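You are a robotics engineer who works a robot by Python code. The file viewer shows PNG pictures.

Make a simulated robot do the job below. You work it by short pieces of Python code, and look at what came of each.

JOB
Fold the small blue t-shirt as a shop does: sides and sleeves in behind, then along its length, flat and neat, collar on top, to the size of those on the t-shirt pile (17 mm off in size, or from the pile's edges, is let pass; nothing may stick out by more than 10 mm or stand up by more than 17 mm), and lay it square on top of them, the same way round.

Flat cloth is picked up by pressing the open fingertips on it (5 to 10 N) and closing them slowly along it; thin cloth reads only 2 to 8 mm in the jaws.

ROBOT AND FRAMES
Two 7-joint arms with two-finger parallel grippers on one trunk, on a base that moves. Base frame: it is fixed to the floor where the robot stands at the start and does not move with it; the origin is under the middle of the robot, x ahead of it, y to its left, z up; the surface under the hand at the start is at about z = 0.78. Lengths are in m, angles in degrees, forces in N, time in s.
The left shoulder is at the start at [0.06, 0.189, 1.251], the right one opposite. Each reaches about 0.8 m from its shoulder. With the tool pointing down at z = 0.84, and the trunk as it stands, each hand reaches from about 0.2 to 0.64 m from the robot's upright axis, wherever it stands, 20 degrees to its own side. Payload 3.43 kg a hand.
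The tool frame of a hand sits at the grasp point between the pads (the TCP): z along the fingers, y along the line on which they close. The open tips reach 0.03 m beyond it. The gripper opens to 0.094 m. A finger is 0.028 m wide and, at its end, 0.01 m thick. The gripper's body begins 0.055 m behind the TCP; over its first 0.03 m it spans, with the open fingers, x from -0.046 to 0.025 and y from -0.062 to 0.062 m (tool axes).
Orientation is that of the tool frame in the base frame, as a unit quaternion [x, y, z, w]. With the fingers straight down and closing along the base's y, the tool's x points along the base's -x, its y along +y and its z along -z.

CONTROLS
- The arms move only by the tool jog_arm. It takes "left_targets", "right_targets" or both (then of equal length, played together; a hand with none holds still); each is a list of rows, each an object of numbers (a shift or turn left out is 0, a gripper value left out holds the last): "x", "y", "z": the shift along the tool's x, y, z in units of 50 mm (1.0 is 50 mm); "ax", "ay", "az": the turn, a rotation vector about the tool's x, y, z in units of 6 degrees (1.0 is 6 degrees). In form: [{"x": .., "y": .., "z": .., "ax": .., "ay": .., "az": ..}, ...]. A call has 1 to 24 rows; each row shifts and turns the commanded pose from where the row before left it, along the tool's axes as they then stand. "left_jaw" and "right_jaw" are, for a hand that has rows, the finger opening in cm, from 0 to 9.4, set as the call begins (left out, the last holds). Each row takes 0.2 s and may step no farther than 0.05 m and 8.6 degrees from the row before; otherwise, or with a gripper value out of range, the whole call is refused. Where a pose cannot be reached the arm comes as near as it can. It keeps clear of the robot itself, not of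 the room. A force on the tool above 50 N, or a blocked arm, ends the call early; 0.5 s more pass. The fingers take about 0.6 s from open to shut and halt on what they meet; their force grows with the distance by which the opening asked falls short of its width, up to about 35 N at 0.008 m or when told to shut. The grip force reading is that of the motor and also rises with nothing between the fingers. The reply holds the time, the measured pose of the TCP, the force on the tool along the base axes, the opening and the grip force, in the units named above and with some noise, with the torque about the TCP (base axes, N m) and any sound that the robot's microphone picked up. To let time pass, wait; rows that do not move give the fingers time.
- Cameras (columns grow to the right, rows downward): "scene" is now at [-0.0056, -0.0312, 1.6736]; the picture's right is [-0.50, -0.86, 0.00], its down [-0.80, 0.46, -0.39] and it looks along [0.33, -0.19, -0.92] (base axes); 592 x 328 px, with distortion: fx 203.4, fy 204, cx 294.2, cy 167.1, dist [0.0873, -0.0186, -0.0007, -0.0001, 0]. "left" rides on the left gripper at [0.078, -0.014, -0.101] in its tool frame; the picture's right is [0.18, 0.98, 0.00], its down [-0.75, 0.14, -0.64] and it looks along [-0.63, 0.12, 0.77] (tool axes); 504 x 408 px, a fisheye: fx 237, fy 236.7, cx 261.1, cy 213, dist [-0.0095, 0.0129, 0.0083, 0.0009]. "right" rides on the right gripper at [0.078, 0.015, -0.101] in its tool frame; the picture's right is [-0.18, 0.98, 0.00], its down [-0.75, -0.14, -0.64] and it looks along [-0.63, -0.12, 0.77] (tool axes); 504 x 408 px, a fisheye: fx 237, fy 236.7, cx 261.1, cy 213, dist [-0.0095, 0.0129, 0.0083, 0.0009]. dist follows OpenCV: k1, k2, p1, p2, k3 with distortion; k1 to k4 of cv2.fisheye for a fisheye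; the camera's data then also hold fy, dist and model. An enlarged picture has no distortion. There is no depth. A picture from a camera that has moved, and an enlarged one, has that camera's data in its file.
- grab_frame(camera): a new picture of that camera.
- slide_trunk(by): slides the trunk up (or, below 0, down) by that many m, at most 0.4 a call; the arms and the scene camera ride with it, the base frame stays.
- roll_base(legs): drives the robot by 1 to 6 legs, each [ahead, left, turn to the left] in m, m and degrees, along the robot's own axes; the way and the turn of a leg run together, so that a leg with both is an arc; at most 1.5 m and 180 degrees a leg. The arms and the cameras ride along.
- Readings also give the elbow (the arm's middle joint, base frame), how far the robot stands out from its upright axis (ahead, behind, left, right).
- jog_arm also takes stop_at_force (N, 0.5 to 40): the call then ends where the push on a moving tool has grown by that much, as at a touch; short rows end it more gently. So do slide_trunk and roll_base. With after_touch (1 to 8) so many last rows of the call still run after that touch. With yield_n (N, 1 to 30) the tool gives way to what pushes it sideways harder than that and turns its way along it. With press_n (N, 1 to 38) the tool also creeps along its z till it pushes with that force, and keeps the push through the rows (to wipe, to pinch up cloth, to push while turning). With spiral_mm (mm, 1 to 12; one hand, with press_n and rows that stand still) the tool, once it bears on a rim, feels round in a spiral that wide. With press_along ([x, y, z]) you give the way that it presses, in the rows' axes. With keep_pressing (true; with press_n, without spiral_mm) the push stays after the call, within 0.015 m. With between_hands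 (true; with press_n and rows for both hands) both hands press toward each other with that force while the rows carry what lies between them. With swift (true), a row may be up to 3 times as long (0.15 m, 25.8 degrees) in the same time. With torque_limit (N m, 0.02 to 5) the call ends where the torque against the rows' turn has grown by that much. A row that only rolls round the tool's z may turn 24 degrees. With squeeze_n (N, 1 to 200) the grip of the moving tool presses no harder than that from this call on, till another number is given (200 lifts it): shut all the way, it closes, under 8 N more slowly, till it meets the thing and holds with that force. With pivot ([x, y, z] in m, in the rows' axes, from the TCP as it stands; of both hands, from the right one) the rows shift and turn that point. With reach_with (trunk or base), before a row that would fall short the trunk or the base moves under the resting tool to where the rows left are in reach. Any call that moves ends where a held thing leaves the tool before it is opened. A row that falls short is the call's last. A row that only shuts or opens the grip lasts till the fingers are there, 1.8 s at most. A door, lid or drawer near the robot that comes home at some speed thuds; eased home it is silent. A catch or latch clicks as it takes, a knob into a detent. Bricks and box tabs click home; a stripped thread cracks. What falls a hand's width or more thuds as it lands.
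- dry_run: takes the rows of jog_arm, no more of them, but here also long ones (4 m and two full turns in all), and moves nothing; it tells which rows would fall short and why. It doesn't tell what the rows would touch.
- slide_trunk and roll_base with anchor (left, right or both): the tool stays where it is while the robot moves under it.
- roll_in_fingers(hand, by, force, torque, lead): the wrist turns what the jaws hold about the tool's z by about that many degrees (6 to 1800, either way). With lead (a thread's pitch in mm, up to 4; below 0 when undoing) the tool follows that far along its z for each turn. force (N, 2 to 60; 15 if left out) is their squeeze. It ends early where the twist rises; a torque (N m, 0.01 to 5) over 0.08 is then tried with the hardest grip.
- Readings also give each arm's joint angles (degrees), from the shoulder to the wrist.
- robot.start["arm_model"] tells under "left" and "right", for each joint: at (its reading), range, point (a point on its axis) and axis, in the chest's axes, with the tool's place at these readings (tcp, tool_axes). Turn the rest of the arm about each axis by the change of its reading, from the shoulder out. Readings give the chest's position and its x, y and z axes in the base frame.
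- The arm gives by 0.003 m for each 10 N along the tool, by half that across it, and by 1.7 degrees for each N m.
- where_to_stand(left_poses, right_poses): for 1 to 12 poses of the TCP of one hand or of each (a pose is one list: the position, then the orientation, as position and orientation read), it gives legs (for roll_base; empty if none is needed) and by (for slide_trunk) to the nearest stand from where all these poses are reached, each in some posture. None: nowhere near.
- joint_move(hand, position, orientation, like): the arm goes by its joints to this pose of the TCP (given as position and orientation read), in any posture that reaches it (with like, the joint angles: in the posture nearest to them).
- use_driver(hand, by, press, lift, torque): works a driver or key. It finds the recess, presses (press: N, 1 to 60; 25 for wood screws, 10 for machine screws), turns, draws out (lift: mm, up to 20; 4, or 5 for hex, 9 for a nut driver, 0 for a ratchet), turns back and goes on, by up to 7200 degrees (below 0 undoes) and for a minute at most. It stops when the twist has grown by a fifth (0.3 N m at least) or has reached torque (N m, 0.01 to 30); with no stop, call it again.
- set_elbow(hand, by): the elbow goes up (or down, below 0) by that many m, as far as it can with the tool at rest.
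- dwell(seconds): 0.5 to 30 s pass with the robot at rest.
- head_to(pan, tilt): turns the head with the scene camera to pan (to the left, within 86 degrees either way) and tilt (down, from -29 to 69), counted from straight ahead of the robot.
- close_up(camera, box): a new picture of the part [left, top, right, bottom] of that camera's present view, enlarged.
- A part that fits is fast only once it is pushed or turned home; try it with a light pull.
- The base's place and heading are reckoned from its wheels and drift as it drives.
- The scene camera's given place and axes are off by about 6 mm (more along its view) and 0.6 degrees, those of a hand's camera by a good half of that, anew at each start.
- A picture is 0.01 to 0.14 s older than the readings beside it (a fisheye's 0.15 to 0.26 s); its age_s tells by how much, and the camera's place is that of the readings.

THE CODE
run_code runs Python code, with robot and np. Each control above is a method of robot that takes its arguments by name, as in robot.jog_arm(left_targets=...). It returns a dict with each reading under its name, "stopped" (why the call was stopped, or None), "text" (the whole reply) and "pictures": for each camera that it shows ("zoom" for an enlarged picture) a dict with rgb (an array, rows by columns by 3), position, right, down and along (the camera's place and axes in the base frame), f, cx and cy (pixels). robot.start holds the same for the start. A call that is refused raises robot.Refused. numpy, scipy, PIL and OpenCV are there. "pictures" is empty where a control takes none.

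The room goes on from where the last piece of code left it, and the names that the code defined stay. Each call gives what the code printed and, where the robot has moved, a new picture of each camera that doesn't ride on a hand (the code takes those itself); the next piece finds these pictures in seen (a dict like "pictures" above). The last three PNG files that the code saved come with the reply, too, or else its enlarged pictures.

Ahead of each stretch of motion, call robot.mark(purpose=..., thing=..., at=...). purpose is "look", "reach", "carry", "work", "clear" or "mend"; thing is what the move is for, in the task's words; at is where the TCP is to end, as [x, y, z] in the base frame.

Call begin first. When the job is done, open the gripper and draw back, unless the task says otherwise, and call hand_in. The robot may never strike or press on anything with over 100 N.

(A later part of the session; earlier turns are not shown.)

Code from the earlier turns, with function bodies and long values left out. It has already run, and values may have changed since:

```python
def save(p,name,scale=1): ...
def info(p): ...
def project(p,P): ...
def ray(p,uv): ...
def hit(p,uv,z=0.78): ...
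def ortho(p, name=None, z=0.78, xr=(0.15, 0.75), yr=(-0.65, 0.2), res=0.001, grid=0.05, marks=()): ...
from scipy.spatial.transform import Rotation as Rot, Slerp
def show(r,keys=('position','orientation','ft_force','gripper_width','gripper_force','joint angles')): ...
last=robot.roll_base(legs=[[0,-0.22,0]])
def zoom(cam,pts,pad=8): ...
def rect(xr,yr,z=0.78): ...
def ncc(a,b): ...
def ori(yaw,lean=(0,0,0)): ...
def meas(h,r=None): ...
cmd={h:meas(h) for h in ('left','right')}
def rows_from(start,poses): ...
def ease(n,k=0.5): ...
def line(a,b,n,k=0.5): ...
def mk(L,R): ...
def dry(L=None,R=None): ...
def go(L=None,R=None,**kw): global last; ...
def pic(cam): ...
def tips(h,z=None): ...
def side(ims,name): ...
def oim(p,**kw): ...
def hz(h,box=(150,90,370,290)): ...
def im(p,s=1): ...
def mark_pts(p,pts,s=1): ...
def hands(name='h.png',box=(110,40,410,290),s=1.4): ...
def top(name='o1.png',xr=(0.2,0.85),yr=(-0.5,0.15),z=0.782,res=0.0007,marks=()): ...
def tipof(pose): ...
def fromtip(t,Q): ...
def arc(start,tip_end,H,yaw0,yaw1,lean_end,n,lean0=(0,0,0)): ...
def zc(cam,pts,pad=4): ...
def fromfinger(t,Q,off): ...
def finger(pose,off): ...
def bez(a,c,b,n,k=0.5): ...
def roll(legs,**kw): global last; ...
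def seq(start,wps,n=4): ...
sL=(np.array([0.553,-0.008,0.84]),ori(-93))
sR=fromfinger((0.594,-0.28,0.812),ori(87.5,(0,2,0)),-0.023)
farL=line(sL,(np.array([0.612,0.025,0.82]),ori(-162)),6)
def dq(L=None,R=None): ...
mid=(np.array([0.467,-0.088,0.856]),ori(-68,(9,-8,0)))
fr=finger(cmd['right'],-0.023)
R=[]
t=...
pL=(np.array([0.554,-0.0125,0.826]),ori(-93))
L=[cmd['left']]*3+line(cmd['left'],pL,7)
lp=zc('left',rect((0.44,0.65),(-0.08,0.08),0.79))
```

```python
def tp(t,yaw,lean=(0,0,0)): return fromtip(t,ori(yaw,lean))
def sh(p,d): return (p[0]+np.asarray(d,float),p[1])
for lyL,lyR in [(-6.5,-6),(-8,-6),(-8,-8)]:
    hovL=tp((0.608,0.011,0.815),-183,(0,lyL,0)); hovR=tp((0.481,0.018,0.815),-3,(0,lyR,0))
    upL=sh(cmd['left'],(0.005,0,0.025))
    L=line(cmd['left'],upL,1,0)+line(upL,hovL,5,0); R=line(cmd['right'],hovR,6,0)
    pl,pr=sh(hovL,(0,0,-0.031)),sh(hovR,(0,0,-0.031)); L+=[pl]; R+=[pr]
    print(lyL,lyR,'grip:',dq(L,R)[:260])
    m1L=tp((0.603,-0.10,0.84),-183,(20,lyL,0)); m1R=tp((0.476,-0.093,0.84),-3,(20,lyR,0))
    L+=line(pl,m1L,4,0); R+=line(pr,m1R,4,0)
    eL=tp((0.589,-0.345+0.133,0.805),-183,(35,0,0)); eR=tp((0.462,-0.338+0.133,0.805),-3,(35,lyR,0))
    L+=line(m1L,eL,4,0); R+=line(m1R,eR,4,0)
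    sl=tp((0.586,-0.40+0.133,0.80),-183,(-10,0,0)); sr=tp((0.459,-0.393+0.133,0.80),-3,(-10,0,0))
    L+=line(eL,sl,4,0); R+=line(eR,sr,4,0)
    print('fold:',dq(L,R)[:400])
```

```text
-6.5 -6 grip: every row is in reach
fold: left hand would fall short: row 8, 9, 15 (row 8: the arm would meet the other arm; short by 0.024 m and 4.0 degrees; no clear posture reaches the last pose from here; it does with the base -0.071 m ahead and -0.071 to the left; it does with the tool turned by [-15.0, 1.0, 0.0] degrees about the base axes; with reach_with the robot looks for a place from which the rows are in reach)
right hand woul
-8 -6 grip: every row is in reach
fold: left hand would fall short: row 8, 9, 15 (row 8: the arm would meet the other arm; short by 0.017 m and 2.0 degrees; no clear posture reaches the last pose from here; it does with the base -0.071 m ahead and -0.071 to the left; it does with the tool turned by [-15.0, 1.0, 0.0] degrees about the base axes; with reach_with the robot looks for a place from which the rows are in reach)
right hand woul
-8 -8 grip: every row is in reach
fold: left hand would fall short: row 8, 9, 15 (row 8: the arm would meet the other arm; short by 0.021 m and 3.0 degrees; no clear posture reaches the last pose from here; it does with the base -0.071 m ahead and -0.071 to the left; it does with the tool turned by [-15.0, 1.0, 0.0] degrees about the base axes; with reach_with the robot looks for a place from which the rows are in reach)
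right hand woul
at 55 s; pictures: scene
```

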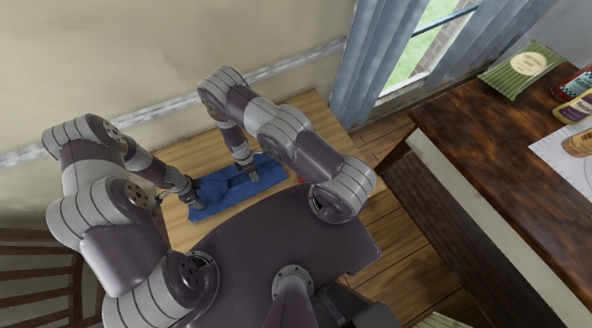

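```python
def interp(keys,n,k=0.0):
    # keys: rows of [u, x,y,z, yaw, lx,ly]
    from scipy.interpolate import PchipInterpolator
    K=np.array(keys,float); f=PchipInterpolator(K[:,0],K[:,1:])
    return [tp(v[:3],v[3],(v[4],v[5],0)) for v in f(ease(n,k))]
hovL=tp((0.608,0.011,0.815),-183,(0,-7,0)); hovR=tp((0.481,0.018,0.815),-3,(0,-7,0))
for (lxa,lya,rxa,rya,lxe,lye,rxe,rye) in [(5,2,15,-15,28,4,35,-15),(0,0,15,-12,25,0,35,-12),(10,5,15,-15,30,5,35,-15),(0,0,10,-10,20,0,30,-10)]:
    upL=sh(cmd['left'],(0.005,0,0.025))
    L=line(cmd['left'],upL,1,0)+line(upL,hovL,4,0); R=line(cmd['right'],hovR,5,0)
    L+=[sh(hovL,(0,0,-0.031))]; R+=[sh(hovR,(0,0,-0.031))]
    L+=interp([[0,0.608,0.011,0.784,-183,0,-7],[0.35,0.606,-0.03,0.825,-183,lxa*0.2,-3],[1,0.602,-0.109,0.832,-183,lxa,lya]],6)
    R+=interp([[0,0.481,0.018,0.784,-3,0,-7],[0.35,0.479,-0.023,0.825,-3,rxa*0.3,-10],[1,0.475,-0.102,0.832,-3,rxa,rya]],6)
    L+=interp([[0,0.602,-0.109,0.832,-183,lxa,lya],[1,0.589,-0.345+0.133,0.805,-183,lxe,lye]],6)
    R+=interp([[0,0.475,-0.102,0.832,-3,rxa,rya],[1,0.462,-0.338+0.133,0.805,-3,rxe,rye]],6)
    L+=interp([[0,0.589,-0.212,0.805,-183,lxe,lye],[0.5,0.588,-0.23,0.805,-183,0,0],[1,0.586,-0.28,0.80,-183,-10,0]],6)
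    R+=interp([[0,0.462,-0.205,0.805,-3,rxe,rye],[0.5,0.461,-0.223,0.805,-3,0,-6],[1,0.459,-0.273,0.80,-3,-10,-6]],6)
    print((lxa,lya,rxa,rya,lxe,lye,rxe,rye),dq(L,R)[:200])
```

```text
(5, 2, 15, -15, 28, 4, 35, -15) left hand would fall short: row 7, 8, 9, 10, 11, 12, 13, 14, 15, 17, 18, 19 (row 7: the arm would meet the other arm; short by 0.021 m and 1.0 degrees; no clear posture reaches the last pose from here
(0, 0, 15, -12, 25, 0, 35, -12) left hand would fall short: row 7, 8, 9, 10, 11, 12, 13, 14, 15, 16, 17, 18, 19, 20, 21 (row 7: the arm would meet the other arm; short by 0.02 m and 1.0 degrees; no clear posture reaches the last pos
(10, 5, 15, -15, 30, 5, 35, -15) left hand would fall short: row 7, 8, 9, 10, 11, 12, 13, 14, 17, 18, 19 (row 7: the arm would meet the other arm; short by 0.021 m and 1.0 degrees; no clear posture reaches the last pose from here; it
(0, 0, 10, -10, 20, 0, 30, -10) left hand would fall short: row 7, 8, 9, 10, 11, 12, 13, 14, 15, 16, 17, 18, 19, 20, 21 (row 7: the arm would meet the other arm; short by 0.021 m and 1.0 degrees; no clear posture reaches the last po
at 55 s; pictures: scene
```

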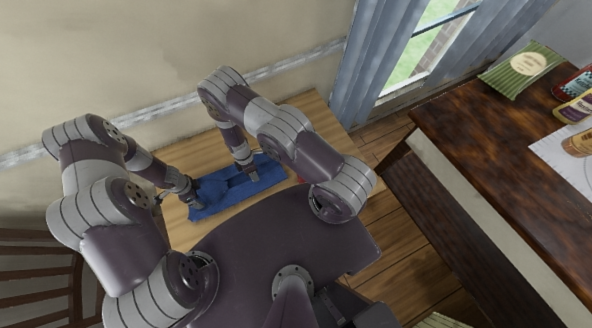

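```python
AM=robot.start['arm_model']
def fk(h,q,chest=None):
    m=AM[h]; C=np.array(last['chest position']) if chest is None else np.asarray(chest)
    Rm=np.eye(3); t=np.zeros(3); pts=[];axs=[]
    for i in range(7):
        a=np.array(m['axis'][i]); a=a/np.linalg.norm(a); p=np.array(m['point'][i])
        pts.append(Rm@p+t+C); axs.append(Rm@a)
        Ri=Rot.from_rotvec(a*np.radians(q[i]-m['at'][i])).as_matrix()
        t=Rm@(p-Ri@p)+t; Rm=Rm@Ri
    T=Rm@np.array(m['tool_axes']).T
    return Rm@np.array(m['tcp'])+t+C,Rot.from_matrix(T),np.array(pts),np.array(axs)
def ik(h,q,pose,chest=None,fix3=None,it=60):
    q=np.array(q,float); rg=np.array(AM[h]['range'])
    for _ in range(it):
        p,Q,pts,axs=fk(h,q,chest)
        e=np.r_[pose[0]-p,0.3*(pose[1]*Q.inv()).as_rotvec()]
        J=np.vstack([np.cross(axs,p-pts).T,0.3*axs.T])
        if fix3 is not None: q[2]=fix3; J[:,2]=0
        if np.linalg.norm(e)<1e-4: break
        d=J.T@np.linalg.solve(J@J.T+1e-4*np.eye(6),e)
        q=np.clip(q+np.clip(np.degrees(d),-10,10),rg[:,0],rg[:,1])
    return q,np.linalg.norm(e)
def links(h,q,chest=None):
    p,Q,pts,axs=fk(h,q,chest)
    Ls={'up1':(pts[1],pts[2],0.055),'j3':(pts[2]-axs[2]*0.025,pts[2]+axs[2]*0.025,0.06),'up2':(pts[2],pts[3],0.05),'j4':(pts[3]-axs[3]*0.02,pts[3]+axs[3]*0.02,0.052),
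        'fore0':(pts[3],pts[4],0.045),'fore':(pts[4],pts[5],0.04),'wrist':(pts[5],p+Q.apply([0,0,-0.12]),0.04),
        'body':(p+Q.apply([-0.01,-0.03,-0.085]),p+Q.apply([-0.01,0.03,-0.085]),0.037),'cam':(p+Q.apply([0.078,0,-0.105]),p+Q.apply([0.04,0,-0.15]),0.022)}
    return Ls
def segd(a,b,c,d):
    s=np.linspace(0,1,12)[:,None]; P=a+(b-a)*s; v=d-c
    t=np.clip((P-c)@v/(v@v),0,1)[:,None]; return np.linalg.norm(P-(c+v*t),axis=1).min()
def clear(ql,qr,chest=None):
    A=links('left',ql,chest); B=links('right',qr,chest)
    return min((round(segd(a[0],a[1],b[0],b[1])-a[2]-b[2],3),i,j) for i,a in A.items() for j,b in B.items())
ql=last['left_joint angles']; qr=last['right_joint angles']
print(fk('left',ql)[0],meas('left')[0],fk('right',qr)[0],meas('right')[0])
def sim(L,R,ql,qr,chest=None,f3l=None,f3r=None,pr=True):
    w=(9,)
    for i,(a,b) in enumerate(zip(L,R)):
        ql,el=ik('left',ql,a,chest,f3l); qr,er=ik('right',qr,b,chest,f3r); c=clear(ql,qr,chest); w=min(w,c)
        if pr: print(i+1,ql.round(0),qr.round(0),round(el,3),round(er,3),c)
    return ql,qr,w
np.set_printoptions(suppress=True,linewidth=200)
sim(L,R,ql,qr);
```

```text
[ 0.55300113 -0.01014009  0.81453667] [ 0.5538 -0.0108  0.813 ] [ 0.51156143 -0.25374434  0.83822283] [ 0.5115 -0.2546  0.8363]
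1 [   3.   78.  -12.  114. -139.   -0.   43.] [-31.  71.   5.  97.  27.  16. -65.] 0.001 0.0 (np.float64(0.096), 'body', 'body')
2 [  3.  78. -12. 113. -91.   1. -28.] [-38.  73.   1.  97.  31.  13. -43.] 0.001 0.0 (np.float64(0.058), 'body', 'body')
3 [   4.   83.  -21.  116. -114.    1.  -28.] [-46.  78.  -8.  96.  17.  12.  -4.] 0.0 0.0 (np.float64(0.02), 'j3', 'j4')
4 [   5.   85.  -26.  117. -150.    1.  -15.] [-54.  82. -12.  89.  -4.  16.  43.] 0.002 0.0 (np.float64(-0.012), 'j3', 'fore0')
5 [   6.   90.  -26.  123. -133.   -1.  -56.] [-60.  89. -15.  76. -13.  28.  74.] 0.131 0.0 (np.float64(-0.047), 'j3', 'fore0')
6 [   6.   92.  -26.  113.  -21.   -2. -168.] [-60.  94. -15.  70. -13.  28.  74.] 0.052 0.0 (np.float64(-0.033), 'j3', 'fore0')
7 [   3.   79.  -12.  107.   -8.    1. -172.] [-59.  85. -12.  83. -21.  19.  82.] 0.031 0.0 (np.float64(-0.037), 'j3', 'j4')
8 [  -0.   77.  -13.  108.   -2.    5. -172.] [-58.  80. -10.  92. -32.  13.  92.] 0.046 0.0 (np.float64(-0.04), 'j3', 'fore0')
9 [  -3.   77.  -13.  107.   -2.    7. -172.] [-57.  76.  -7.  97. -50.   8. 109.] 0.033 0.0 (np.float64(-0.036), 'j3', 'fore0')
10 [  -6.   77.  -13.  106.   -1.    9. -172.] [-54.  61.  19.  88. -76.   5. 133.] 0.021 0.0 (np.float64(-0.026), 'j3', 'j4')
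11 [  -9.   77.  -13.  106.   -0.   11. -172.] [-52.  48.  43.  76. -89.   3. 143.] 0.009 0.0 (np.float64(-0.009), 'j3', 'fore0')
12 [ -12.   77.  -14.  105.   -0.   12. -171.] [-49.  37.  63.  66. -93.   1. 145.] 0.0 0.0 (np.float64(0.009), 'j3', 'fore0')
13 [ -16.   78.  -14.  103.  -13.   14. -154.] [-46.  28.  83.  53. -95.  -2. 144.] 0.0 0.0 (np.float64(0.03), 'j3', 'fore0')
14 [ -20.   80.  -14.  100.  -21.   18. -142.] [-42.  22.  95.  44. -83.  -6. 129.] 0.0 0.014 (np.float64(0.045), 'body', 'body')
15 [ -24.   82.  -15.   97.  -25.   22. -135.] [-38.  22.  95.  50. -51. -12.  93.] 0.0 0.0 (np.float64(0.05), 'j3', 'j4')
16 [ -28.   85.  -16.   93.  -27.   27. -130.] [-33.  23.  95.  53. -47. -19.  84.] 0.0 0.0 (np.float64(0.041), 'j4', 'fore0')
17 [ -32.   88.  -17.   88.  -27.   33. -127.] [-27.  25.  95.  55. -49. -25.  80.] 0.0 0.0 (np.float64(0.03), 'j4', 'fore0')
18 [ -35.   91.  -17.   82.  -26.   39. -125.] [-21.  28.  95.  56. -52. -31.  77.] 0.0 0.0 (np.float64(0.02), 'j4', 'j4')
19 [ -32.   87.  -17.   89.  -22.   29. -131.] [-30.  25.  91.  59. -47. -15.  80.] 0.0 0.0 (np.float64(0.014), 'j4', 'fore0')
20 [ -30.   85.  -16.   92.  -13.   21. -141.] [-36.  27.  84.  61. -45.  -3.  84.] 0.0 0.0 (np.float64(0.007), 'j4', 'fore0')
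21 [ -28.   84.  -15.   94.    0.   17. -155.] [-39.  30.  80.  62. -44.   5.  85.] 0.0 0.0 (np.float64(0.006), 'j4', 'fore0')
22 [ -28.   84.  -15.   95.   15.   15. -170.] [-40.  30.  80.  60. -44.  11.  86.] 0.0 0.0 (np.float64(0.009), 'j4', 'fore0')
23 [ -28.   91.  -26.   99.   27.   15. -172.] [-40.  30.  81.  59. -45.  15.  87.] 0.048 0.0 (np.float64(0.006), 'j4', 'fore0')
24 [ -30.   93.  -26.   98.   33.   15. -172.] [-37.  29.  85.  57. -49.  15.  88.] 0.076 0.0 (np.float64(0.003), 'j4', 'fore0')
at 55 s; pictures: none, as the robot has not moved
```

```python
def best(PL,PR,chest=None,j3l=range(-20,96,15),j3r=range(-20,96,15),top=4):
    def sols(h,P,js):
        out=[]
        for j in js:
            C=np.array(last['chest position']) if chest is None else np.array(chest)
            s=C+[0.058,0.189 if h=='left' else -0.189,0]; w=P[0]+P[1].apply([0,0,-0.205])
            az=np.degrees(np.arctan2(w[1]-s[1],w[0]-s[0]))*(1 if h=='left' else -1)
            b=None
            for j5 in (0,-60,60):
              for j7 in (-150,-50,50,150):
                q,e=ik(h,[az,70-0.5*j,j,85-0.4*j,j5,20,j7],P,chest,j,40)
                if e<0.002 and abs(q[4])<120: b=q;break
              if b is not None: break
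            if b is not None: out.append(b)
        return out
    A=sols('left',PL,j3l); B=sols('right',PR,j3r)
    res=sorted([(clear(a,b,chest),a.round(0).tolist(),b.round(0).tolist()) for a in A for b in B],reverse=True)
    print('  left j3 ok:',[int(a[2]) for a in A],' right j3 ok:',[int(b[2]) for b in B])
    for r in res[:top]: print('  ',float(r[0][0]),r[0][1:],r[1],r[2])
    return res
print('grip'); best(tp((0.608,0.011,0.784),-168,(0,0,0)),tp((0.481,0.018,0.784),-3,(0,-5,0)),top=3)
print('mid'); best(tp((0.602,-0.109,0.832),-183,(5,0,0)),tp((0.475,-0.102,0.832),-3,(15,-10,0)),top=3)
print('end'); best(tp((0.589,-0.212,0.805),-183,(25,0,0)),tp((0.462,-0.205,0.805),-3,(35,-10,0)),top=3)
print('stroke'); best(tp((0.589,-0.25,0.80),-183,(-5,0,0)),tp((0.462,-0.243,0.80),-3,(-5,-5,0)),top=3)
print('repinch'); best(tp((0.585,-0.22,0.79),-183,(0,0,0)),tp((0.455,-0.213,0.79),-3,(0,0,0)),top=3);
```

```text
grip
  left j3 ok: []  right j3 ok: [-20, -5, 10, 25, 40]
mid
  left j3 ok: [-20, -5, 10, 25, 40, 55, 70, 85]  right j3 ok: [-20, -5, 10, 25, 40, 55, 70, 85]
   0.051 ('j4', 'fore0') [-15.0, 52.0, 40.0, 69.0, -13.0, 22.0, -156.0] [-47.0, 27.0, 85.0, 48.0, 54.0, 4.0, -4.0]
   0.046 ('j3', 'j4') [-15.0, 58.0, 25.0, 80.0, -16.0, 18.0, -153.0] [-47.0, 27.0, 85.0, 48.0, 54.0, 4.0, -4.0]
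   0.041 ('j3', 'j4') [-15.0, 66.0, 10.0, 90.0, -18.0, 16.0, -151.0] [-47.0, 27.0, 85.0, 48.0, 54.0, 4.0, -4.0]
end
  left j3 ok: [-20, -5, 10, 25, 40]  right j3 ok: [-20, -5, 10, 25, 40, 55, 70, 85]
   0.018 ('j4', 'j4') [-37.0, 70.0, 40.0, 34.0, -25.0, 55.0, -129.0] [-17.0, 36.0, 85.0, 64.0, -52.0, -39.0, 71.0]
   0.007 ('j4', 'j4') [-37.0, 75.0, 25.0, 49.0, -26.0, 50.0, -126.0] [-17.0, 36.0, 85.0, 64.0, -52.0, -39.0, 71.0]
   0.005 ('fore0', 'fore0') [-37.0, 70.0, 40.0, 34.0, -25.0, 55.0, -129.0] [-17.0, 44.0, 70.0, 77.0, -47.0, -43.0, 64.0]
stroke
  left j3 ok: [-20, -5, 10, 25, 40, 55, 70]  right j3 ok: [-20, -5, 10, 25, 40, 55, 70, 85]
   0.012 ('j4', 'fore0') [-28.0, 88.0, -20.0, 95.0, 17.0, 15.0, -171.0] [-38.0, 29.0, 85.0, 55.0, -33.0, 13.0, 74.0]
   0.012 ('j4', 'fore0') [-28.0, 80.0, -5.0, 88.0, 17.0, 15.0, -171.0] [-38.0, 29.0, 85.0, 55.0, -33.0, 13.0, 74.0]
   0.009 ('j4', 'fore0') [-28.0, 73.0, 10.0, 79.0, 16.0, 16.0, -170.0] [-38.0, 29.0, 85.0, 55.0, -33.0, 13.0, 74.0]
repinch
  left j3 ok: [-20, -5, 10, 25, 40, 55, 70]  right j3 ok: [-20, -5, 10, 25, 40, 55, 70, 85]
   0.014 ('j4', 'fore0') [-27.0, 89.0, -20.0, 96.0, 0.0, 15.0, -156.0] [-38.0, 33.0, 85.0, 48.0, 0.0, 15.0, 41.0]
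   0.014 ('j4', 'fore0') [-27.0, 81.0, -5.0, 89.0, 0.0, 15.0, -156.0] [-38.0, 33.0, 85.0, 48.0, 0.0, 15.0, 41.0]
   0.011 ('j4', 'fore0') [-27.0, 74.0, 10.0, 80.0, 0.0, 16.0, -156.0] [-38.0, 33.0, 85.0, 48.0, 0.0, 15.0, 41.0]
at 55 s; pictures: none, as the robot has not moved
```

```python
Bnow=np.array([last['chest position'][0],last['chest position'][1],0])
def rel(P,B):
    Rz=Rot.from_euler('z',-B[2],degrees=True)
    return (Rz.apply(P[0]-np.array([B[0],B[1],0]))+Bnow,Rz*P[1])
keyposes={'end':(tp((0.589,-0.345,0.805),-183,(30,0,0)),tp((0.462,-0.338,0.805),-3,(30,-5,0))),
'stroke':(tp((0.586,-0.40,0.80),-183,(-8,0,0)),tp((0.459,-0.393,0.80),-3,(-8,0,0))),
'pinch':(tp((0.585,-0.355,0.79),-183),tp((0.455,-0.348,0.79),-3))}
for B in [(0.15,-0.38,0),(0.15,-0.32,-20),(0.15,-0.30,-35),(0.10,-0.32,-25)]:
    print('BASE',B)
    for k,(a,b) in keyposes.items():
        print(k); best(rel(a,B),rel(b,B),j3l=(-10,15,40),j3r=(20,50,80),top=9 if k=='pinch' else 2)
```

```text
BASE (0.15, -0.38, 0)
end
  left j3 ok: [-10, 15]  right j3 ok: [20, 50, 80]
   -0.02 ('j4', 'fore0') [-36.0, 79.0, 15.0, 58.0, -32.0, 51.0, -122.0] [-26.0, 36.0, 80.0, 63.0, -56.0, -30.0, 85.0]
   -0.021 ('j4', 'fore0') [-36.0, 91.0, -10.0, 74.0, -33.0, 49.0, -121.0] [-26.0, 36.0, 80.0, 63.0, -56.0, -30.0, 85.0]
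stroke
  left j3 ok: [-10, 15]  right j3 ok: [20, 50, 80]
   0.016 ('j4', 'fore0') [-25.0, 82.0, -10.0, 94.0, 35.0, 13.0, 168.0] [-40.0, 34.0, 80.0, 50.0, -17.0, 22.0, 59.0]
   0.01 ('j4', 'fore0') [-25.0, 70.0, 15.0, 79.0, 31.0, 14.0, 172.0] [-40.0, 34.0, 80.0, 50.0, -17.0, 22.0, 59.0]
pinch
  left j3 ok: [-10, 15, 40]  right j3 ok: [20, 50, 80]
   0.019 ('j3', 'j4') [-24.0, 83.0, -10.0, 95.0, 0.0, 12.0, -159.0] [-42.0, 36.0, 80.0, 47.0, 0.0, 16.0, 44.0]
   0.017 ('j4', 'fore0') [-24.0, 71.0, 15.0, 80.0, -0.0, 14.0, -159.0] [-42.0, 36.0, 80.0, 47.0, 0.0, 16.0, 44.0]
   0.004 ('j4', 'fore0') [-24.0, 60.0, 40.0, 61.0, 0.0, 20.0, -159.0] [-42.0, 36.0, 80.0, 47.0, 0.0, 16.0, 44.0]
   -0.015 ('j4', 'fore0') [-24.0, 83.0, -10.0, 95.0, 0.0, 12.0, -159.0] [-42.0, 50.0, 50.0, 75.0, 1.0, 5.0, 44.0]
   -0.021 ('j4', 'fore0') [-24.0, 71.0, 15.0, 80.0, -0.0, 14.0, -159.0] [-42.0, 50.0, 50.0, 75.0, 1.0, 5.0, 44.0]
   -0.034 ('j4', 'fore0') [-24.0, 60.0, 40.0, 61.0, 0.0, 20.0, -159.0] [-42.0, 50.0, 50.0, 75.0, 1.0, 5.0, 44.0]
   -0.041 ('j4', 'fore0') [-24.0, 83.0, -10.0, 95.0, 0.0, 12.0, -159.0] [-42.0, 65.0, 20.0, 97.0, -2.0, -2.0, 47.0]
   -0.048 ('j4', 'fore0') [-24.0, 71.0, 15.0, 80.0, -0.0, 14.0, -159.0] [-42.0, 65.0, 20.0, 97.0, -2.0, -2.0, 47.0]
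   -0.059 ('j4', 'fore0') [-24.0, 60.0, 40.0, 61.0, 0.0, 20.0, -159.0] [-42.0, 65.0, 20.0, 97.0, -2.0, -2.0, 47.0]
BASE (0.15, -0.32, -20)
end
  left j3 ok: [-10, 15, 40]  right j3 ok: [20, 50, 80]
   0.027 ('j4', 'fore0') [-23.0, 88.0, -10.0, 84.0, -31.0, 44.0, -112.0] [-32.0, 39.0, 80.0, 50.0, 91.0, 28.0, -74.0]
   0.024 ('j4', 'fore0') [-23.0, 76.0, 15.0, 69.0, -30.0, 46.0, -114.0] [-32.0, 39.0, 80.0, 50.0, 91.0, 28.0, -74.0]
stroke
  left j3 ok: [-10, 15, 40]  right j3 ok: [20, 50, 80]
   0.033 ('body', 'body') [-13.0, 80.0, -10.0, 105.0, -99.0, -7.0, -51.0] [-46.0, 38.0, 80.0, 40.0, -16.0, 26.0, 44.0]
   0.033 ('body', 'body') [-13.0, 67.0, 15.0, 90.0, -114.0, -7.0, -36.0] [-46.0, 38.0, 80.0, 40.0, -16.0, 26.0, 44.0]
pinch
  left j3 ok: [-10, 15, 40]  right j3 ok: [20, 50, 80]
   0.036 ('body', 'body') [-11.0, 68.0, 15.0, 91.0, -0.0, 6.0, -151.0] [-48.0, 40.0, 80.0, 38.0, 0.0, 22.0, 31.0]
   0.036 ('body', 'body') [-11.0, 56.0, 40.0, 73.0, -0.0, 11.0, -151.0] [-48.0, 40.0, 80.0, 38.0, 0.0, 22.0, 31.0]
   0.032 ('j3', 'j4') [-11.0, 81.0, -10.0, 105.0, -0.0, 4.0, -151.0] [-48.0, 40.0, 80.0, 38.0, 0.0, 22.0, 31.0]
   0.017 ('j3', 'j4') [-11.0, 56.0, 40.0, 73.0, -0.0, 11.0, -151.0] [-48.0, 51.0, 50.0, 68.0, 0.0, 11.0, 31.0]
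   0.001 ('j3', 'j4') [-11.0, 68.0, 15.0, 91.0, -0.0, 6.0, -151.0] [-48.0, 51.0, 50.0, 68.0, 0.0, 11.0, 31.0]
   -0.005 ('j3', 'j4') [-11.0, 81.0, -10.0, 105.0, -0.0, 4.0, -151.0] [-48.0, 51.0, 50.0, 68.0, 0.0, 11.0, 31.0]
   -0.007 ('j4', 'fore0') [-11.0, 56.0, 40.0, 73.0, -0.0, 11.0, -151.0] [-48.0, 65.0, 20.0, 91.0, 2.0, 4.0, 30.0]
   -0.015 ('j3', 'j4') [-11.0, 68.0, 15.0, 91.0, -0.0, 6.0, -151.0] [-48.0, 65.0, 20.0, 91.0, 2.0, 4.0, 30.0]
   -0.02 ('j3', 'j4') [-11.0, 81.0, -10.0, 105.0, -0.0, 4.0, -151.0] [-48.0, 65.0, 20.0, 91.0, 2.0, 4.0, 30.0]
BASE (0.15, -0.3, -35)
end
  left j3 ok: [-10, 15, 40]  right j3 ok: [20, 50, 80]
   0.042 ('body', 'body') [-10.0, 85.0, -10.0, 95.0, -35.0, 38.0, -104.0] [-40.0, 44.0, 80.0, 35.0, 68.0, 32.0, -54.0]
   0.042 ('body', 'body') [-10.0, 73.0, 15.0, 80.0, -34.0, 39.0, -106.0] [-40.0, 44.0, 80.0, 35.0, 68.0, 32.0, -54.0]
stroke
  left j3 ok: [-10, 15, 40]  right j3 ok: [20, 50, 80]
   0.033 ('body', 'body') [1.0, 79.0, -10.0, 114.0, -42.0, -10.0, -107.0] [-54.0, 43.0, 80.0, 26.0, -13.0, 34.0, 33.0]
   0.033 ('body', 'body') [1.0, 66.0, 15.0, 100.0, -51.0, -9.0, -98.0] [-54.0, 43.0, 80.0, 26.0, -13.0, 34.0, 33.0]
pinch
  left j3 ok: [-10, 15, 40]  right j3 ok: [20, 50, 80]
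   0.036 ('body', 'body') [3.0, 80.0, -10.0, 115.0, 0.0, -5.0, -151.0] [-56.0, 46.0, 80.0, 24.0, 0.0, 31.0, 24.0]
   0.036 ('body', 'body') [3.0, 67.0, 15.0, 100.0, 1.0, -3.0, -151.0] [-56.0, 46.0, 80.0, 24.0, 0.0, 31.0, 24.0]
   0.036 ('body', 'body') [3.0, 55.0, 40.0, 83.0, -1.0, 2.0, -150.0] [-56.0, 46.0, 80.0, 24.0, 0.0, 31.0, 24.0]
   0.027 ('j3', 'j4') [3.0, 55.0, 40.0, 83.0, -1.0, 2.0, -150.0] [-56.0, 54.0, 50.0, 58.0, 0.0, 18.0, 24.0]
   0.016 ('j3', 'j4') [3.0, 67.0, 15.0, 100.0, 1.0, -3.0, -151.0] [-56.0, 54.0, 50.0, 58.0, 0.0, 18.0, 24.0]
   0.009 ('j3', 'fore0') [3.0, 80.0, -10.0, 115.0, 0.0, -5.0, -151.0] [-56.0, 54.0, 50.0, 58.0, 0.0, 18.0, 24.0]
   0.0 ('j3', 'j4') [3.0, 55.0, 40.0, 83.0, -1.0, 2.0, -150.0] [-56.0, 67.0, 20.0, 82.0, 0.0, 11.0, 23.0]
   -0.014 ('j3', 'j4') [3.0, 67.0, 15.0, 100.0, 1.0, -3.0, -151.0] [-56.0, 67.0, 20.0, 82.0, 0.0, 11.0, 23.0]
   -0.017 ('j3', 'j4') [3.0, 80.0, -10.0, 115.0, 0.0, -5.0, -151.0] [-56.0, 67.0, 20.0, 82.0, 0.0, 11.0, 23.0]
BASE (0.1, -0.32, -25)
end
  left j3 ok: [-10, 15, 40]  right j3 ok: [20, 50, 80]
   0.042 ('body', 'body') [-14.0, 90.0, -10.0, 77.0, -32.0, 48.0, -117.0] [-34.0, 47.0, 80.0, 27.0, 63.0, 33.0, -44.0]
   0.042 ('body', 'body') [-14.0, 78.0, 15.0, 62.0, -31.0, 50.0, -119.0] [-34.0, 47.0, 80.0, 27.0, 63.0, 33.0, -44.0]
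stroke
  left j3 ok: [-10, 15]  right j3 ok: [20, 50, 80]
   0.033 ('body', 'body') [-4.0, 81.0, -10.0, 98.0, 45.0, 10.0, 161.0] [-47.0, 50.0, 80.0, 12.0, -11.0, 42.0, 33.0]
   0.033 ('body', 'body') [-4.0, 69.0, 15.0, 83.0, 38.0, 11.0, 168.0] [-47.0, 50.0, 80.0, 12.0, -11.0, 42.0, 33.0]
pinch
  left j3 ok: [-10, 15, 40]  right j3 ok: [20, 50, 80]
   0.036 ('body', 'body') [-2.0, 82.0, -10.0, 99.0, -0.0, 9.0, -156.0] [-49.0, 52.0, 80.0, 9.0, 0.0, 39.0, 27.0]
   0.036 ('body', 'body') [-2.0, 70.0, 15.0, 84.0, -0.0, 11.0, -156.0] [-49.0, 52.0, 80.0, 9.0, 0.0, 39.0, 27.0]
   0.036 ('body', 'body') [-2.0, 58.0, 40.0, 65.0, -0.0, 16.0, -156.0] [-49.0, 57.0, 50.0, 49.0, 0.0, 24.0, 26.0]
   0.036 ('body', 'body') [-2.0, 58.0, 40.0, 65.0, -0.0, 16.0, -156.0] [-49.0, 52.0, 80.0, 9.0, 0.0, 39.0, 27.0]
   0.024 ('j3', 'j4') [-2.0, 70.0, 15.0, 84.0, -0.0, 11.0, -156.0] [-49.0, 57.0, 50.0, 49.0, 0.0, 24.0, 26.0]
   0.016 ('j3', 'j4') [-2.0, 82.0, -10.0, 99.0, -0.0, 9.0, -156.0] [-49.0, 57.0, 50.0, 49.0, 0.0, 24.0, 26.0]
   0.015 ('j4', 'fore0') [-2.0, 58.0, 40.0, 65.0, -0.0, 16.0, -156.0] [-49.0, 69.0, 20.0, 75.0, 0.0, 16.0, 26.0]
   0.002 ('j3', 'j4') [-2.0, 70.0, 15.0, 84.0, -0.0, 11.0, -156.0] [-49.0, 69.0, 20.0, 75.0, 0.0, 16.0, 26.0]
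   -0.005 ('j3', 'j4') [-2.0, 82.0, -10.0, 99.0, -0.0, 9.0, -156.0] [-49.0, 69.0, 20.0, 75.0, 0.0, 16.0, 26.0]
at 55 s; pictures: none, as the robot has not moved
```

```python
print('grip'); best(tp((0.608,0.011,0.784),-166,(1,0,0)),tp((0.481,0.018,0.784),-3,(0,-4,0)),j3l=(10,25,40,55),j3r=(10,25,35,45),top=16)
print('A end'); best(tp((0.604,-0.07,0.832),-180,(6,0,0)),tp((0.477,-0.063,0.832),-3,(12,-8,0)),j3l=(10,25,40,55),j3r=(35,50,65),top=12)
for B in [(-0.12,-0.53,22),(-0.05,-0.47,28)]:
    print('BASE',B)
    for k,(a,b) in {'land':(tp((0.30,-0.62,1.0),5,(0,0,0)),tp((0.425,-0.61,1.0),175,(0,0,0))),'set':(tp((0.28,-0.455,0.83),5),tp((0.405,-0.445,0.83),185))}.items():
        print(k); best(rel(a,B),rel(b,B),j3l=(20,50,80),j3r=(-10,15,40),top=9 if k=='set' else 3)
```

```text
grip
  left j3 ok: [10, 25, 40, 55]  right j3 ok: [10, 25, 35, 45]
   0.033 ('body', 'body') [5.0, 74.0, 10.0, 85.0, -5.0, 11.0, -166.0] [-59.0, 76.0, 45.0, 13.0, -5.0, 45.0, 65.0]
   0.033 ('body', 'body') [5.0, 66.0, 25.0, 75.0, -4.0, 14.0, -167.0] [-59.0, 76.0, 45.0, 13.0, -5.0, 45.0, 65.0]
   0.033 ('body', 'body') [5.0, 66.0, 25.0, 75.0, -4.0, 14.0, -167.0] [-59.0, 76.0, 35.0, 28.0, -5.0, 39.0, 66.0]
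   0.033 ('body', 'body') [5.0, 60.0, 40.0, 63.0, -4.0, 17.0, -168.0] [-59.0, 78.0, 25.0, 40.0, -6.0, 35.0, 66.0]
   0.033 ('body', 'body') [5.0, 60.0, 40.0, 63.0, -4.0, 17.0, -168.0] [-59.0, 76.0, 45.0, 13.0, -5.0, 45.0, 65.0]
   0.033 ('body', 'body') [5.0, 60.0, 40.0, 63.0, -4.0, 17.0, -168.0] [-59.0, 76.0, 35.0, 28.0, -5.0, 39.0, 66.0]
   0.033 ('body', 'body') [5.0, 54.0, 55.0, 49.0, -3.0, 22.0, -168.0] [-59.0, 76.0, 45.0, 13.0, -5.0, 45.0, 65.0]
   0.033 ('body', 'body') [5.0, 54.0, 55.0, 49.0, -3.0, 22.0, -168.0] [-59.0, 76.0, 35.0, 28.0, -5.0, 39.0, 66.0]
   0.032 ('j3', 'j4') [5.0, 74.0, 10.0, 85.0, -5.0, 11.0, -166.0] [-59.0, 76.0, 35.0, 28.0, -5.0, 39.0, 66.0]
   0.031 ('j4', 'fore0') [5.0, 54.0, 55.0, 49.0, -3.0, 22.0, -168.0] [-59.0, 78.0, 25.0, 40.0, -6.0, 35.0, 66.0]
   0.027 ('j3', 'j4') [5.0, 66.0, 25.0, 75.0, -4.0, 14.0, -167.0] [-59.0, 78.0, 25.0, 40.0, -6.0, 35.0, 66.0]
   0.023 ('j3', 'j4') [5.0, 60.0, 40.0, 63.0, -4.0, 17.0, -168.0] [-59.0, 83.0, 10.0, 53.0, -6.0, 32.0, 67.0]
   0.02 ('j4', 'fore0') [5.0, 54.0, 55.0, 49.0, -3.0, 22.0, -168.0] [-59.0, 83.0, 10.0, 53.0, -6.0, 32.0, 67.0]
   0.015 ('j3', 'j4') [5.0, 74.0, 10.0, 85.0, -5.0, 11.0, -166.0] [-59.0, 78.0, 25.0, 40.0, -6.0, 35.0, 66.0]
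   0.012 ('j3', 'j4') [5.0, 66.0, 25.0, 75.0, -4.0, 14.0, -167.0] [-59.0, 83.0, 10.0, 53.0, -6.0, 32.0, 67.0]
   -0.0 ('j3', 'j4') [5.0, 74.0, 10.0, 85.0, -5.0, 11.0, -166.0] [-59.0, 83.0, 10.0, 53.0, -6.0, 32.0, 67.0]
A end
  left j3 ok: [10, 25, 40, 55]  right j3 ok: [35, 50, 65]
   0.027 ('j3', 'j4') [-10.0, 51.0, 40.0, 70.0, -17.0, 21.0, -154.0] [-51.0, 39.0, 65.0, 55.0, 11.0, 7.0, 43.0]
   0.021 ('j4', 'fore0') [-10.0, 45.0, 55.0, 57.0, -14.0, 25.0, -157.0] [-51.0, 39.0, 65.0, 55.0, 11.0, 7.0, 43.0]
   0.019 ('j3', 'j4') [-10.0, 58.0, 25.0, 82.0, -20.0, 17.0, -151.0] [-51.0, 39.0, 65.0, 55.0, 11.0, 7.0, 43.0]
   0.014 ('j3', 'j4') [-10.0, 65.0, 10.0, 92.0, -23.0, 15.0, -148.0] [-51.0, 39.0, 65.0, 55.0, 11.0, 7.0, 43.0]
   0.01 ('j3', 'j4') [-10.0, 51.0, 40.0, 70.0, -17.0, 21.0, -154.0] [-51.0, 46.0, 50.0, 68.0, 40.0, 2.0, 15.0]
   0.005 ('j4', 'fore0') [-10.0, 45.0, 55.0, 57.0, -14.0, 25.0, -157.0] [-51.0, 46.0, 50.0, 68.0, 40.0, 2.0, 15.0]
   0.002 ('j3', 'j4') [-10.0, 58.0, 25.0, 82.0, -20.0, 17.0, -151.0] [-51.0, 46.0, 50.0, 68.0, 40.0, 2.0, 15.0]
   -0.0 ('j3', 'j4') [-10.0, 51.0, 40.0, 70.0, -17.0, 21.0, -154.0] [-51.0, 53.0, 35.0, 80.0, -29.0, -3.0, 83.0]
   -0.004 ('j3', 'j4') [-10.0, 65.0, 10.0, 92.0, -23.0, 15.0, -148.0] [-51.0, 46.0, 50.0, 68.0, 40.0, 2.0, 15.0]
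   -0.008 ('j4', 'fore0') [-10.0, 45.0, 55.0, 57.0, -14.0, 25.0, -157.0] [-51.0, 53.0, 35.0, 80.0, -29.0, -3.0, 83.0]
   -0.01 ('j3', 'j4') [-10.0, 58.0, 25.0, 82.0, -20.0, 17.0, -151.0] [-51.0, 53.0, 35.0, 80.0, -29.0, -3.0, 83.0]
   -0.015 ('j3', 'j4') [-10.0, 65.0, 10.0, 92.0, -23.0, 15.0, -148.0] [-51.0, 53.0, 35.0, 80.0, -29.0, -3.0, 83.0]
BASE (-0.12, -0.53, 22)
land
  left j3 ok: [20]  right j3 ok: [-10, 15, 40]
   0.024 ('fore', 'fore') [-55.0, 51.0, 20.0, 55.0, 0.0, 54.0, 38.0] [12.0, 39.0, 15.0, 93.0, 0.0, 34.0, -165.0]
   0.018 ('fore', 'fore') [-55.0, 51.0, 20.0, 55.0, 0.0, 54.0, 38.0] [12.0, 26.0, 40.0, 75.0, 0.0, 39.0, -165.0]
   0.007 ('fore0', 'j3') [-55.0, 51.0, 20.0, 55.0, 0.0, 54.0, 38.0] [12.0, 51.0, -10.0, 107.0, 0.0, 32.0, -165.0]
set
  left j3 ok: [20, 50, 80]  right j3 ok: [-10, 15, 40]
   0.031 ('body', 'body') [-38.0, 47.0, 80.0, 10.0, 0.0, 44.0, 21.0] [-9.0, 81.0, -10.0, 84.0, 0.0, 25.0, -154.0]
   0.031 ('body', 'body') [-38.0, 47.0, 80.0, 10.0, 0.0, 44.0, 21.0] [-9.0, 69.0, 15.0, 69.0, 0.0, 28.0, -154.0]
   0.029 ('fore', 'fore') [-38.0, 47.0, 80.0, 10.0, 0.0, 44.0, 21.0] [-9.0, 59.0, 40.0, 48.0, 0.0, 33.0, -154.0]
   0.028 ('fore0', 'j4') [-38.0, 51.0, 50.0, 50.0, 0.0, 29.0, 21.0] [-9.0, 81.0, -10.0, 84.0, 0.0, 25.0, -154.0]
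   0.023 ('fore0', 'j4') [-38.0, 51.0, 50.0, 50.0, 0.0, 29.0, 21.0] [-9.0, 69.0, 15.0, 69.0, 0.0, 28.0, -154.0]
   0.014 ('fore0', 'j4') [-38.0, 51.0, 50.0, 50.0, 0.0, 29.0, 21.0] [-9.0, 59.0, 40.0, 48.0, 0.0, 33.0, -154.0]
   0.006 ('fore0', 'j4') [-38.0, 63.0, 20.0, 75.0, 0.0, 21.0, 21.0] [-9.0, 81.0, -10.0, 84.0, 0.0, 25.0, -154.0]
   0.002 ('fore0', 'j4') [-38.0, 63.0, 20.0, 75.0, 0.0, 21.0, 21.0] [-9.0, 69.0, 15.0, 69.0, 0.0, 28.0, -154.0]
   -0.004 ('fore0', 'j4') [-38.0, 63.0, 20.0, 75.0, 0.0, 21.0, 21.0] [-9.0, 59.0, 40.0, 48.0, 0.0, 33.0, -154.0]
BASE (-0.05, -0.47, 28)
land
  left j3 ok: [20]  right j3 ok: []
set
  left j3 ok: [20, 50, 80]  right j3 ok: [-10, 15, 40]
   0.031 ('body', 'body') [-54.0, 39.0, 80.0, 25.0, 0.0, 36.0, 31.0] [1.0, 74.0, -10.0, 114.0, 1.0, 2.0, -158.0]
   0.031 ('body', 'body') [-54.0, 39.0, 80.0, 25.0, 0.0, 36.0, 31.0] [1.0, 61.0, 15.0, 100.0, 0.0, 4.0, -158.0]
   0.031 ('body', 'body') [-54.0, 39.0, 80.0, 25.0, 0.0, 36.0, 31.0] [1.0, 48.0, 40.0, 83.0, 0.0, 9.0, -158.0]
   0.025 ('j4', 'j3') [-54.0, 48.0, 50.0, 59.0, 0.0, 23.0, 31.0] [1.0, 48.0, 40.0, 83.0, 0.0, 9.0, -158.0]
   0.014 ('j4', 'j3') [-54.0, 48.0, 50.0, 59.0, 0.0, 23.0, 31.0] [1.0, 61.0, 15.0, 100.0, 0.0, 4.0, -158.0]
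   0.005 ('fore0', 'j3') [-54.0, 48.0, 50.0, 59.0, 0.0, 23.0, 31.0] [1.0, 74.0, -10.0, 114.0, 1.0, 2.0, -158.0]
   0.002 ('j4', 'j3') [-54.0, 61.0, 20.0, 83.0, 0.0, 16.0, 31.0] [1.0, 48.0, 40.0, 83.0, 0.0, 9.0, -158.0]
   -0.011 ('j4', 'j3') [-54.0, 61.0, 20.0, 83.0, 0.0, 16.0, 31.0] [1.0, 74.0, -10.0, 114.0, 1.0, 2.0, -158.0]
   -0.011 ('j4', 'j3') [-54.0, 61.0, 20.0, 83.0, 0.0, 16.0, 31.0] [1.0, 61.0, 15.0, 100.0, 0.0, 4.0, -158.0]
at 55 s; pictures: none, as the robot has not moved
```

```python
robot.mark(purpose='reach',thing='shoulders of the blue t-shirt',at=[0.608,0.011,0.815])
upL=sh(cmd['left'],(0.003,0.001,0.042)); upR=(np.array([0.505,-0.215,0.865]),ori(70,(0,5,0)))
go(line(cmd['left'],upL,4),bez(cmd['right'],cmd['right'][0]+[0,0,0.03],upR,4))
hovL=tp((0.608,0.011,0.822),-166,(1,0,0)); hovR=tp((0.481,0.018,0.822),-3,(0,-4,0))
qL,e=ik('left',[5,60,35,67,-4,16,-167],hovL,None,35); qR,e2=ik('right',[-59,70,35,35,-5,39,66],hovR,None,35); print(qL.round(1),e,qR.round(1),e2)
q0=np.array(last['left_joint angles']); q1=np.array(last['right_joint angles'])
for s in np.linspace(0,1,7):
    a=q0+(qL-q0)*s; b=q1+(qR-q1)*s
    print(tipof(fk('left',a)[:2]).round(3),clear(a,q1)[0],tipof(fk('right',b)[:2]).round(3),clear(qL,b))
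```

```text
clock: 57.0
stopped: None clock 57.0 base [0.1472, -0.2175, -0.2] chest [0.1507, -0.216, 1.2481]
left position=[0.5553, -0.0102, 0.8543] orientation=[0.726, 0.688, -0.003, 0.002] ft_force=[0.0, -0.1, 0.0] gripper_width=0.0937 gripper_force=0.0 joint angles=[3.1, 72.1, -6.4, 114.1, -118.1, -0.4, 21.9]
right position=[0.5053, -0.2132, 0.8617] orientation=[-0.571, 0.82, 0.026, -0.034] ft_force=[-0.2, 0.0, 0.3] gripper_width=0.036 gripper_force=0.1 joint angles=[-31.4, 65.4, 5.7, 103.4, 15.9, 9.8, -54.0]
[   4.8   54.9   35.    73.2   -3.6   16.9 -167.4] 8.494111231357963e-06 [-58.8  67.3  35.   38.1  -5.4  37.7  66.1] 3.7387246461488746e-06
[ 0.555 -0.009  0.826] 0.1 [ 0.503 -0.213  0.834] (np.float64(0.107), 'j4', 'j4')
[0.58  0.005 0.825] 0.101 [ 0.511 -0.17   0.825] (np.float64(0.087), 'j3', 'j4')
[0.596 0.02  0.825] 0.102 [ 0.514 -0.129  0.819] (np.float64(0.053), 'body', 'body')
[0.604 0.03  0.825] 0.103 [ 0.512 -0.089  0.816] (np.float64(0.028), 'body', 'body')
[0.606 0.033 0.824] 0.105 [ 0.506 -0.05   0.815] (np.float64(0.019), 'body', 'body')
[0.606 0.026 0.823] 0.107 [ 0.495 -0.015  0.817] (np.float64(0.022), 'body', 'body')
[0.608 0.011 0.822] 0.107 [0.481 0.018 0.822] (np.float64(0.029), 'j3', 'j4')
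at 57 s; pictures: scene
```

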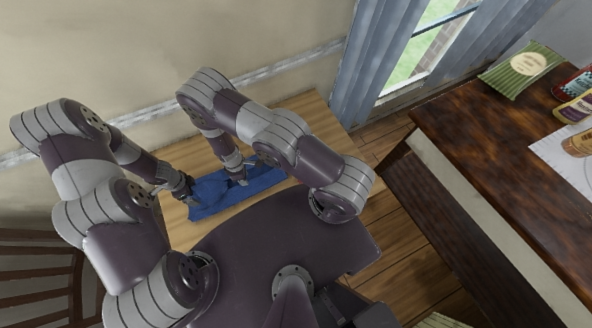

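```python
def jm(h,P,q):
    global last
    last=robot.joint_move(hand=h,position=[float(v) for v in P[0]],orientation=[float(v) for v in P[1].as_quat()],like=[float(v) for v in q])
    print(last['text'].split('\n')[0]); show(last); cmd[h]=P if not last['stopped'] else meas(h)
hovL=tp((0.608,0.011,0.828),-166,(1,0,0)); hovR=tp((0.481,0.018,0.828),-3,(0,-4,0))
jm('left',hovL,qL)
zs=zoom('scene',rect((0.42,0.66),(-0.4,0.08)),pad=0)
jm('right',hovR,qR)
def foot(c,yaw,w=0.032):
    Q=ori(yaw); return [np.array([c[0],c[1],0.78])+Q.apply([sx*0.014,sy*d,0]) for sx in (-1,1) for sy in (-1,1) for d in (w/2,w/2+0.01)]
a=zc('left',rect((0.50,0.65),(-0.06,0.08),0.79)); b=zc('right',rect((0.44,0.60),(-0.06,0.08),0.79))
side([oim(a,z=0.786,xr=(0.43,0.67),yr=(-0.10,0.10),res=0.0004,grid=0.02,marks=foot((0.608,0.011),-166)),oim(b,z=0.786,xr=(0.43,0.67),yr=(-0.10,0.10),res=0.0004,grid=0.02,marks=foot((0.481,0.018),-3))],'o.png')
side([im(pic('left'),1.4),im(pic('right'),1.4)],'h.png')
```

```text
clock: 60.4
stopped: None clock 60.4 base [0.1472, -0.2175, -0.2] chest [0.1506, -0.2159, 1.2462]
left position=[0.6071, 0.0106, 0.8578] orientation=[0.993, 0.122, 0.0, -0.008] ft_force=[-0.1, 0.0, -0.4] gripper_width=0.0937 gripper_force=0.1 joint angles=[5.0, 76.2, -12.2, 104.9, -4.9, 11.1, -166.2]
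right position=[0.5053, -0.2131, 0.8617] orientation=[-0.571, 0.82, 0.026, -0.034] ft_force=[-0.3, -0.3, 0.1] gripper_width=0.036 gripper_force=0.0 joint angles=[-31.4, 65.1, 5.6, 103.7, 15.7, 9.9, -53.9]
clock: 62.7
stopped: None clock 62.7 base [0.1472, -0.2175, -0.2] chest [0.1504, -0.2151, 1.2466]
left position=[0.6077, 0.0108, 0.8574] orientation=[0.993, 0.122, 0.0, -0.008] ft_force=[0.1, 0.0, 0.1] gripper_width=0.0937 gripper_force=0.1 joint angles=[4.9, 76.4, -12.3, 104.5, -5.0, 11.3, -165.9]
right position=[0.4797, 0.0188, 0.8569] orientation=[0.027, 0.999, 0.0, 0.035] ft_force=[-0.1, -0.8, 0.0] gripper_width=0.036 gripper_force=0.0 joint angles=[-58.9, 66.1, 34.1, 40.2, -5.8, 37.6, 66.5]
at 63 s; pictures: scene, o.png, h.png
```

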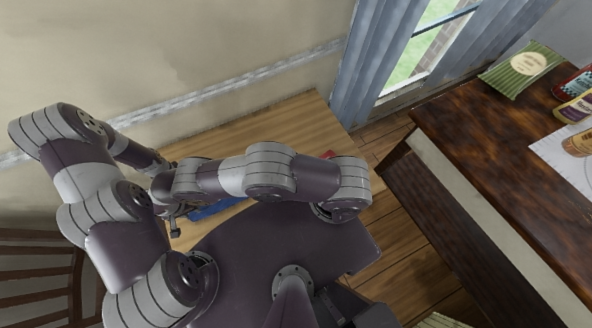

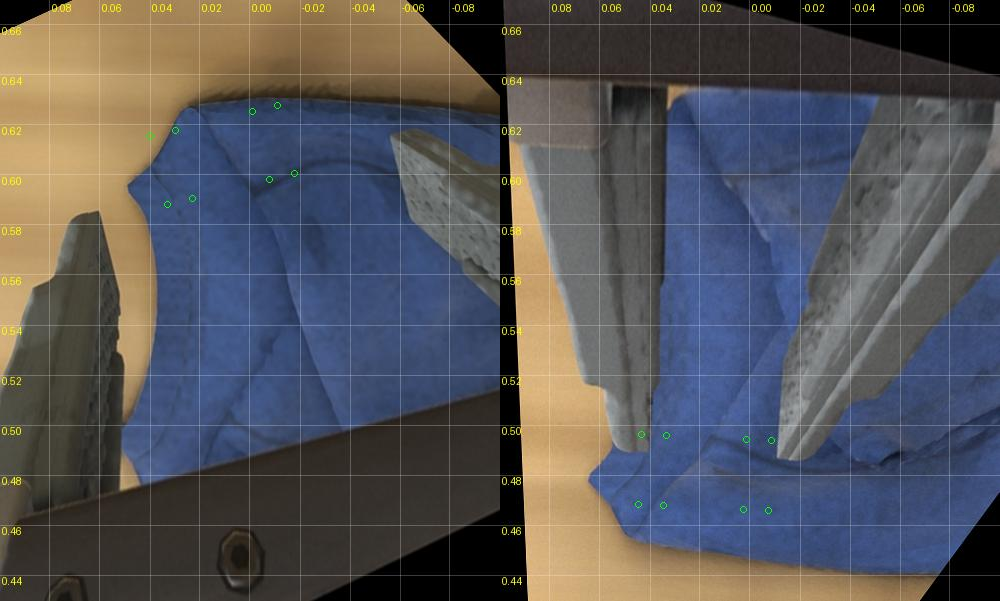

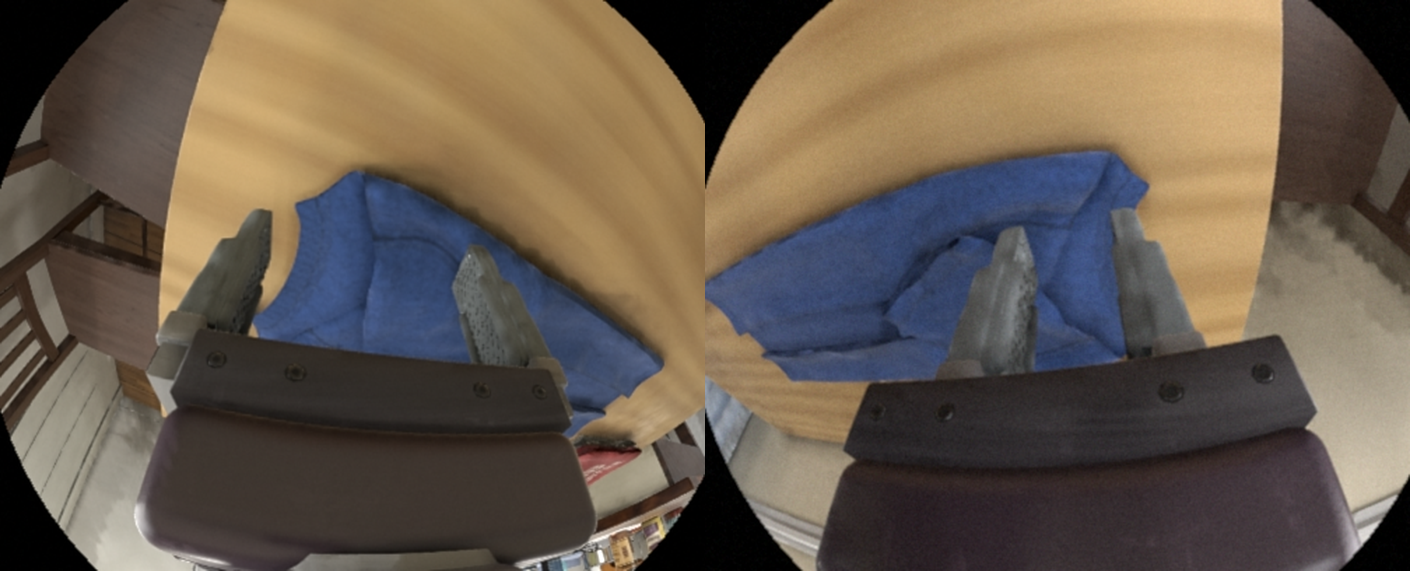

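```python
gL=tp((0.607,0.009,0.791),-166,(1,0,0)); gR=tp((0.475,0.026,0.791),-3,(0,-4,0))
def partA(y_end,lx,ly,rx,ry,n=8,z=0.83):
    d=y_end
    L=interp([[0,0.607,0.009,0.783,-166,1,0],[0.4,0.605,0.009-0.04,0.82,-174,lx*0.5,ly*0.5],[1,0.607+0.052*d,0.009+d,z,-183,lx,ly]],n)
    R=interp([[0,0.475,0.026,0.783,-3,0,-4],[0.4,0.473,0.026-0.04,0.82,-3,rx*0.4,(ry-4)/2],[1,0.475+0.052*d,0.026+d,z,-3,rx,ry]],n)
    return L,R
for args in [(-0.10,8,0,12,-8),(-0.10,8,4,15,-14),(-0.15,8,4,18,-14),(-0.2,10,4,25,-14),(-0.2,10,6,30,-20)]:
    L,R=partA(*args,n=12)
    print(args,dq([gL,sh(gL,(0,0,-0.008))]+L,[gR,sh(gR,(0,0,-0.008))]+R)[:170])
for j in (-12,10,25,35,50):
    q,e=ik('left',last['left_joint angles'],hovL,None,j); print(j,q.round(0),fk('left',q)[2][3].round(3),fk('left',q)[2][2].round(3))
```

```text
(-0.1, 8, 0, 12, -8) every row is in reach
(-0.1, 8, 4, 15, -14) every row is in reach
(-0.15, 8, 4, 18, -14) every row is in reach
(-0.2, 10, 4, 25, -14) every row is in reach
(-0.2, 10, 6, 30, -20) right hand would fall short: row 10, 11, 12, 13, 14 (row 10: joint 3 at its end (1 is at the shoulder); short by 0.008 m and 1.0 degrees; another posture of the arm reach
-12 [   5.   77.  -12.  104.   -5.   12. -166.] [0.52  0.    1.321] [ 0.362 -0.013  1.284]
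10 [   5.   66.   10.   92.   -5.   13. -166.] [ 0.514 -0.     1.319] [ 0.353 -0.014  1.313]
25 [   5.   58.   25.   82.   -4.   15. -167.] [ 0.504 -0.001  1.315] [ 0.343 -0.015  1.331]
35 [   5.   54.   35.   74.   -4.   17. -167.] [ 0.495 -0.002  1.311] [ 0.336 -0.015  1.341]
50 [   5.   47.   50.   62.   -3.   21. -168.] [ 0.477 -0.004  1.302] [ 0.324 -0.016  1.355]
at 63 s; pictures: scene
```

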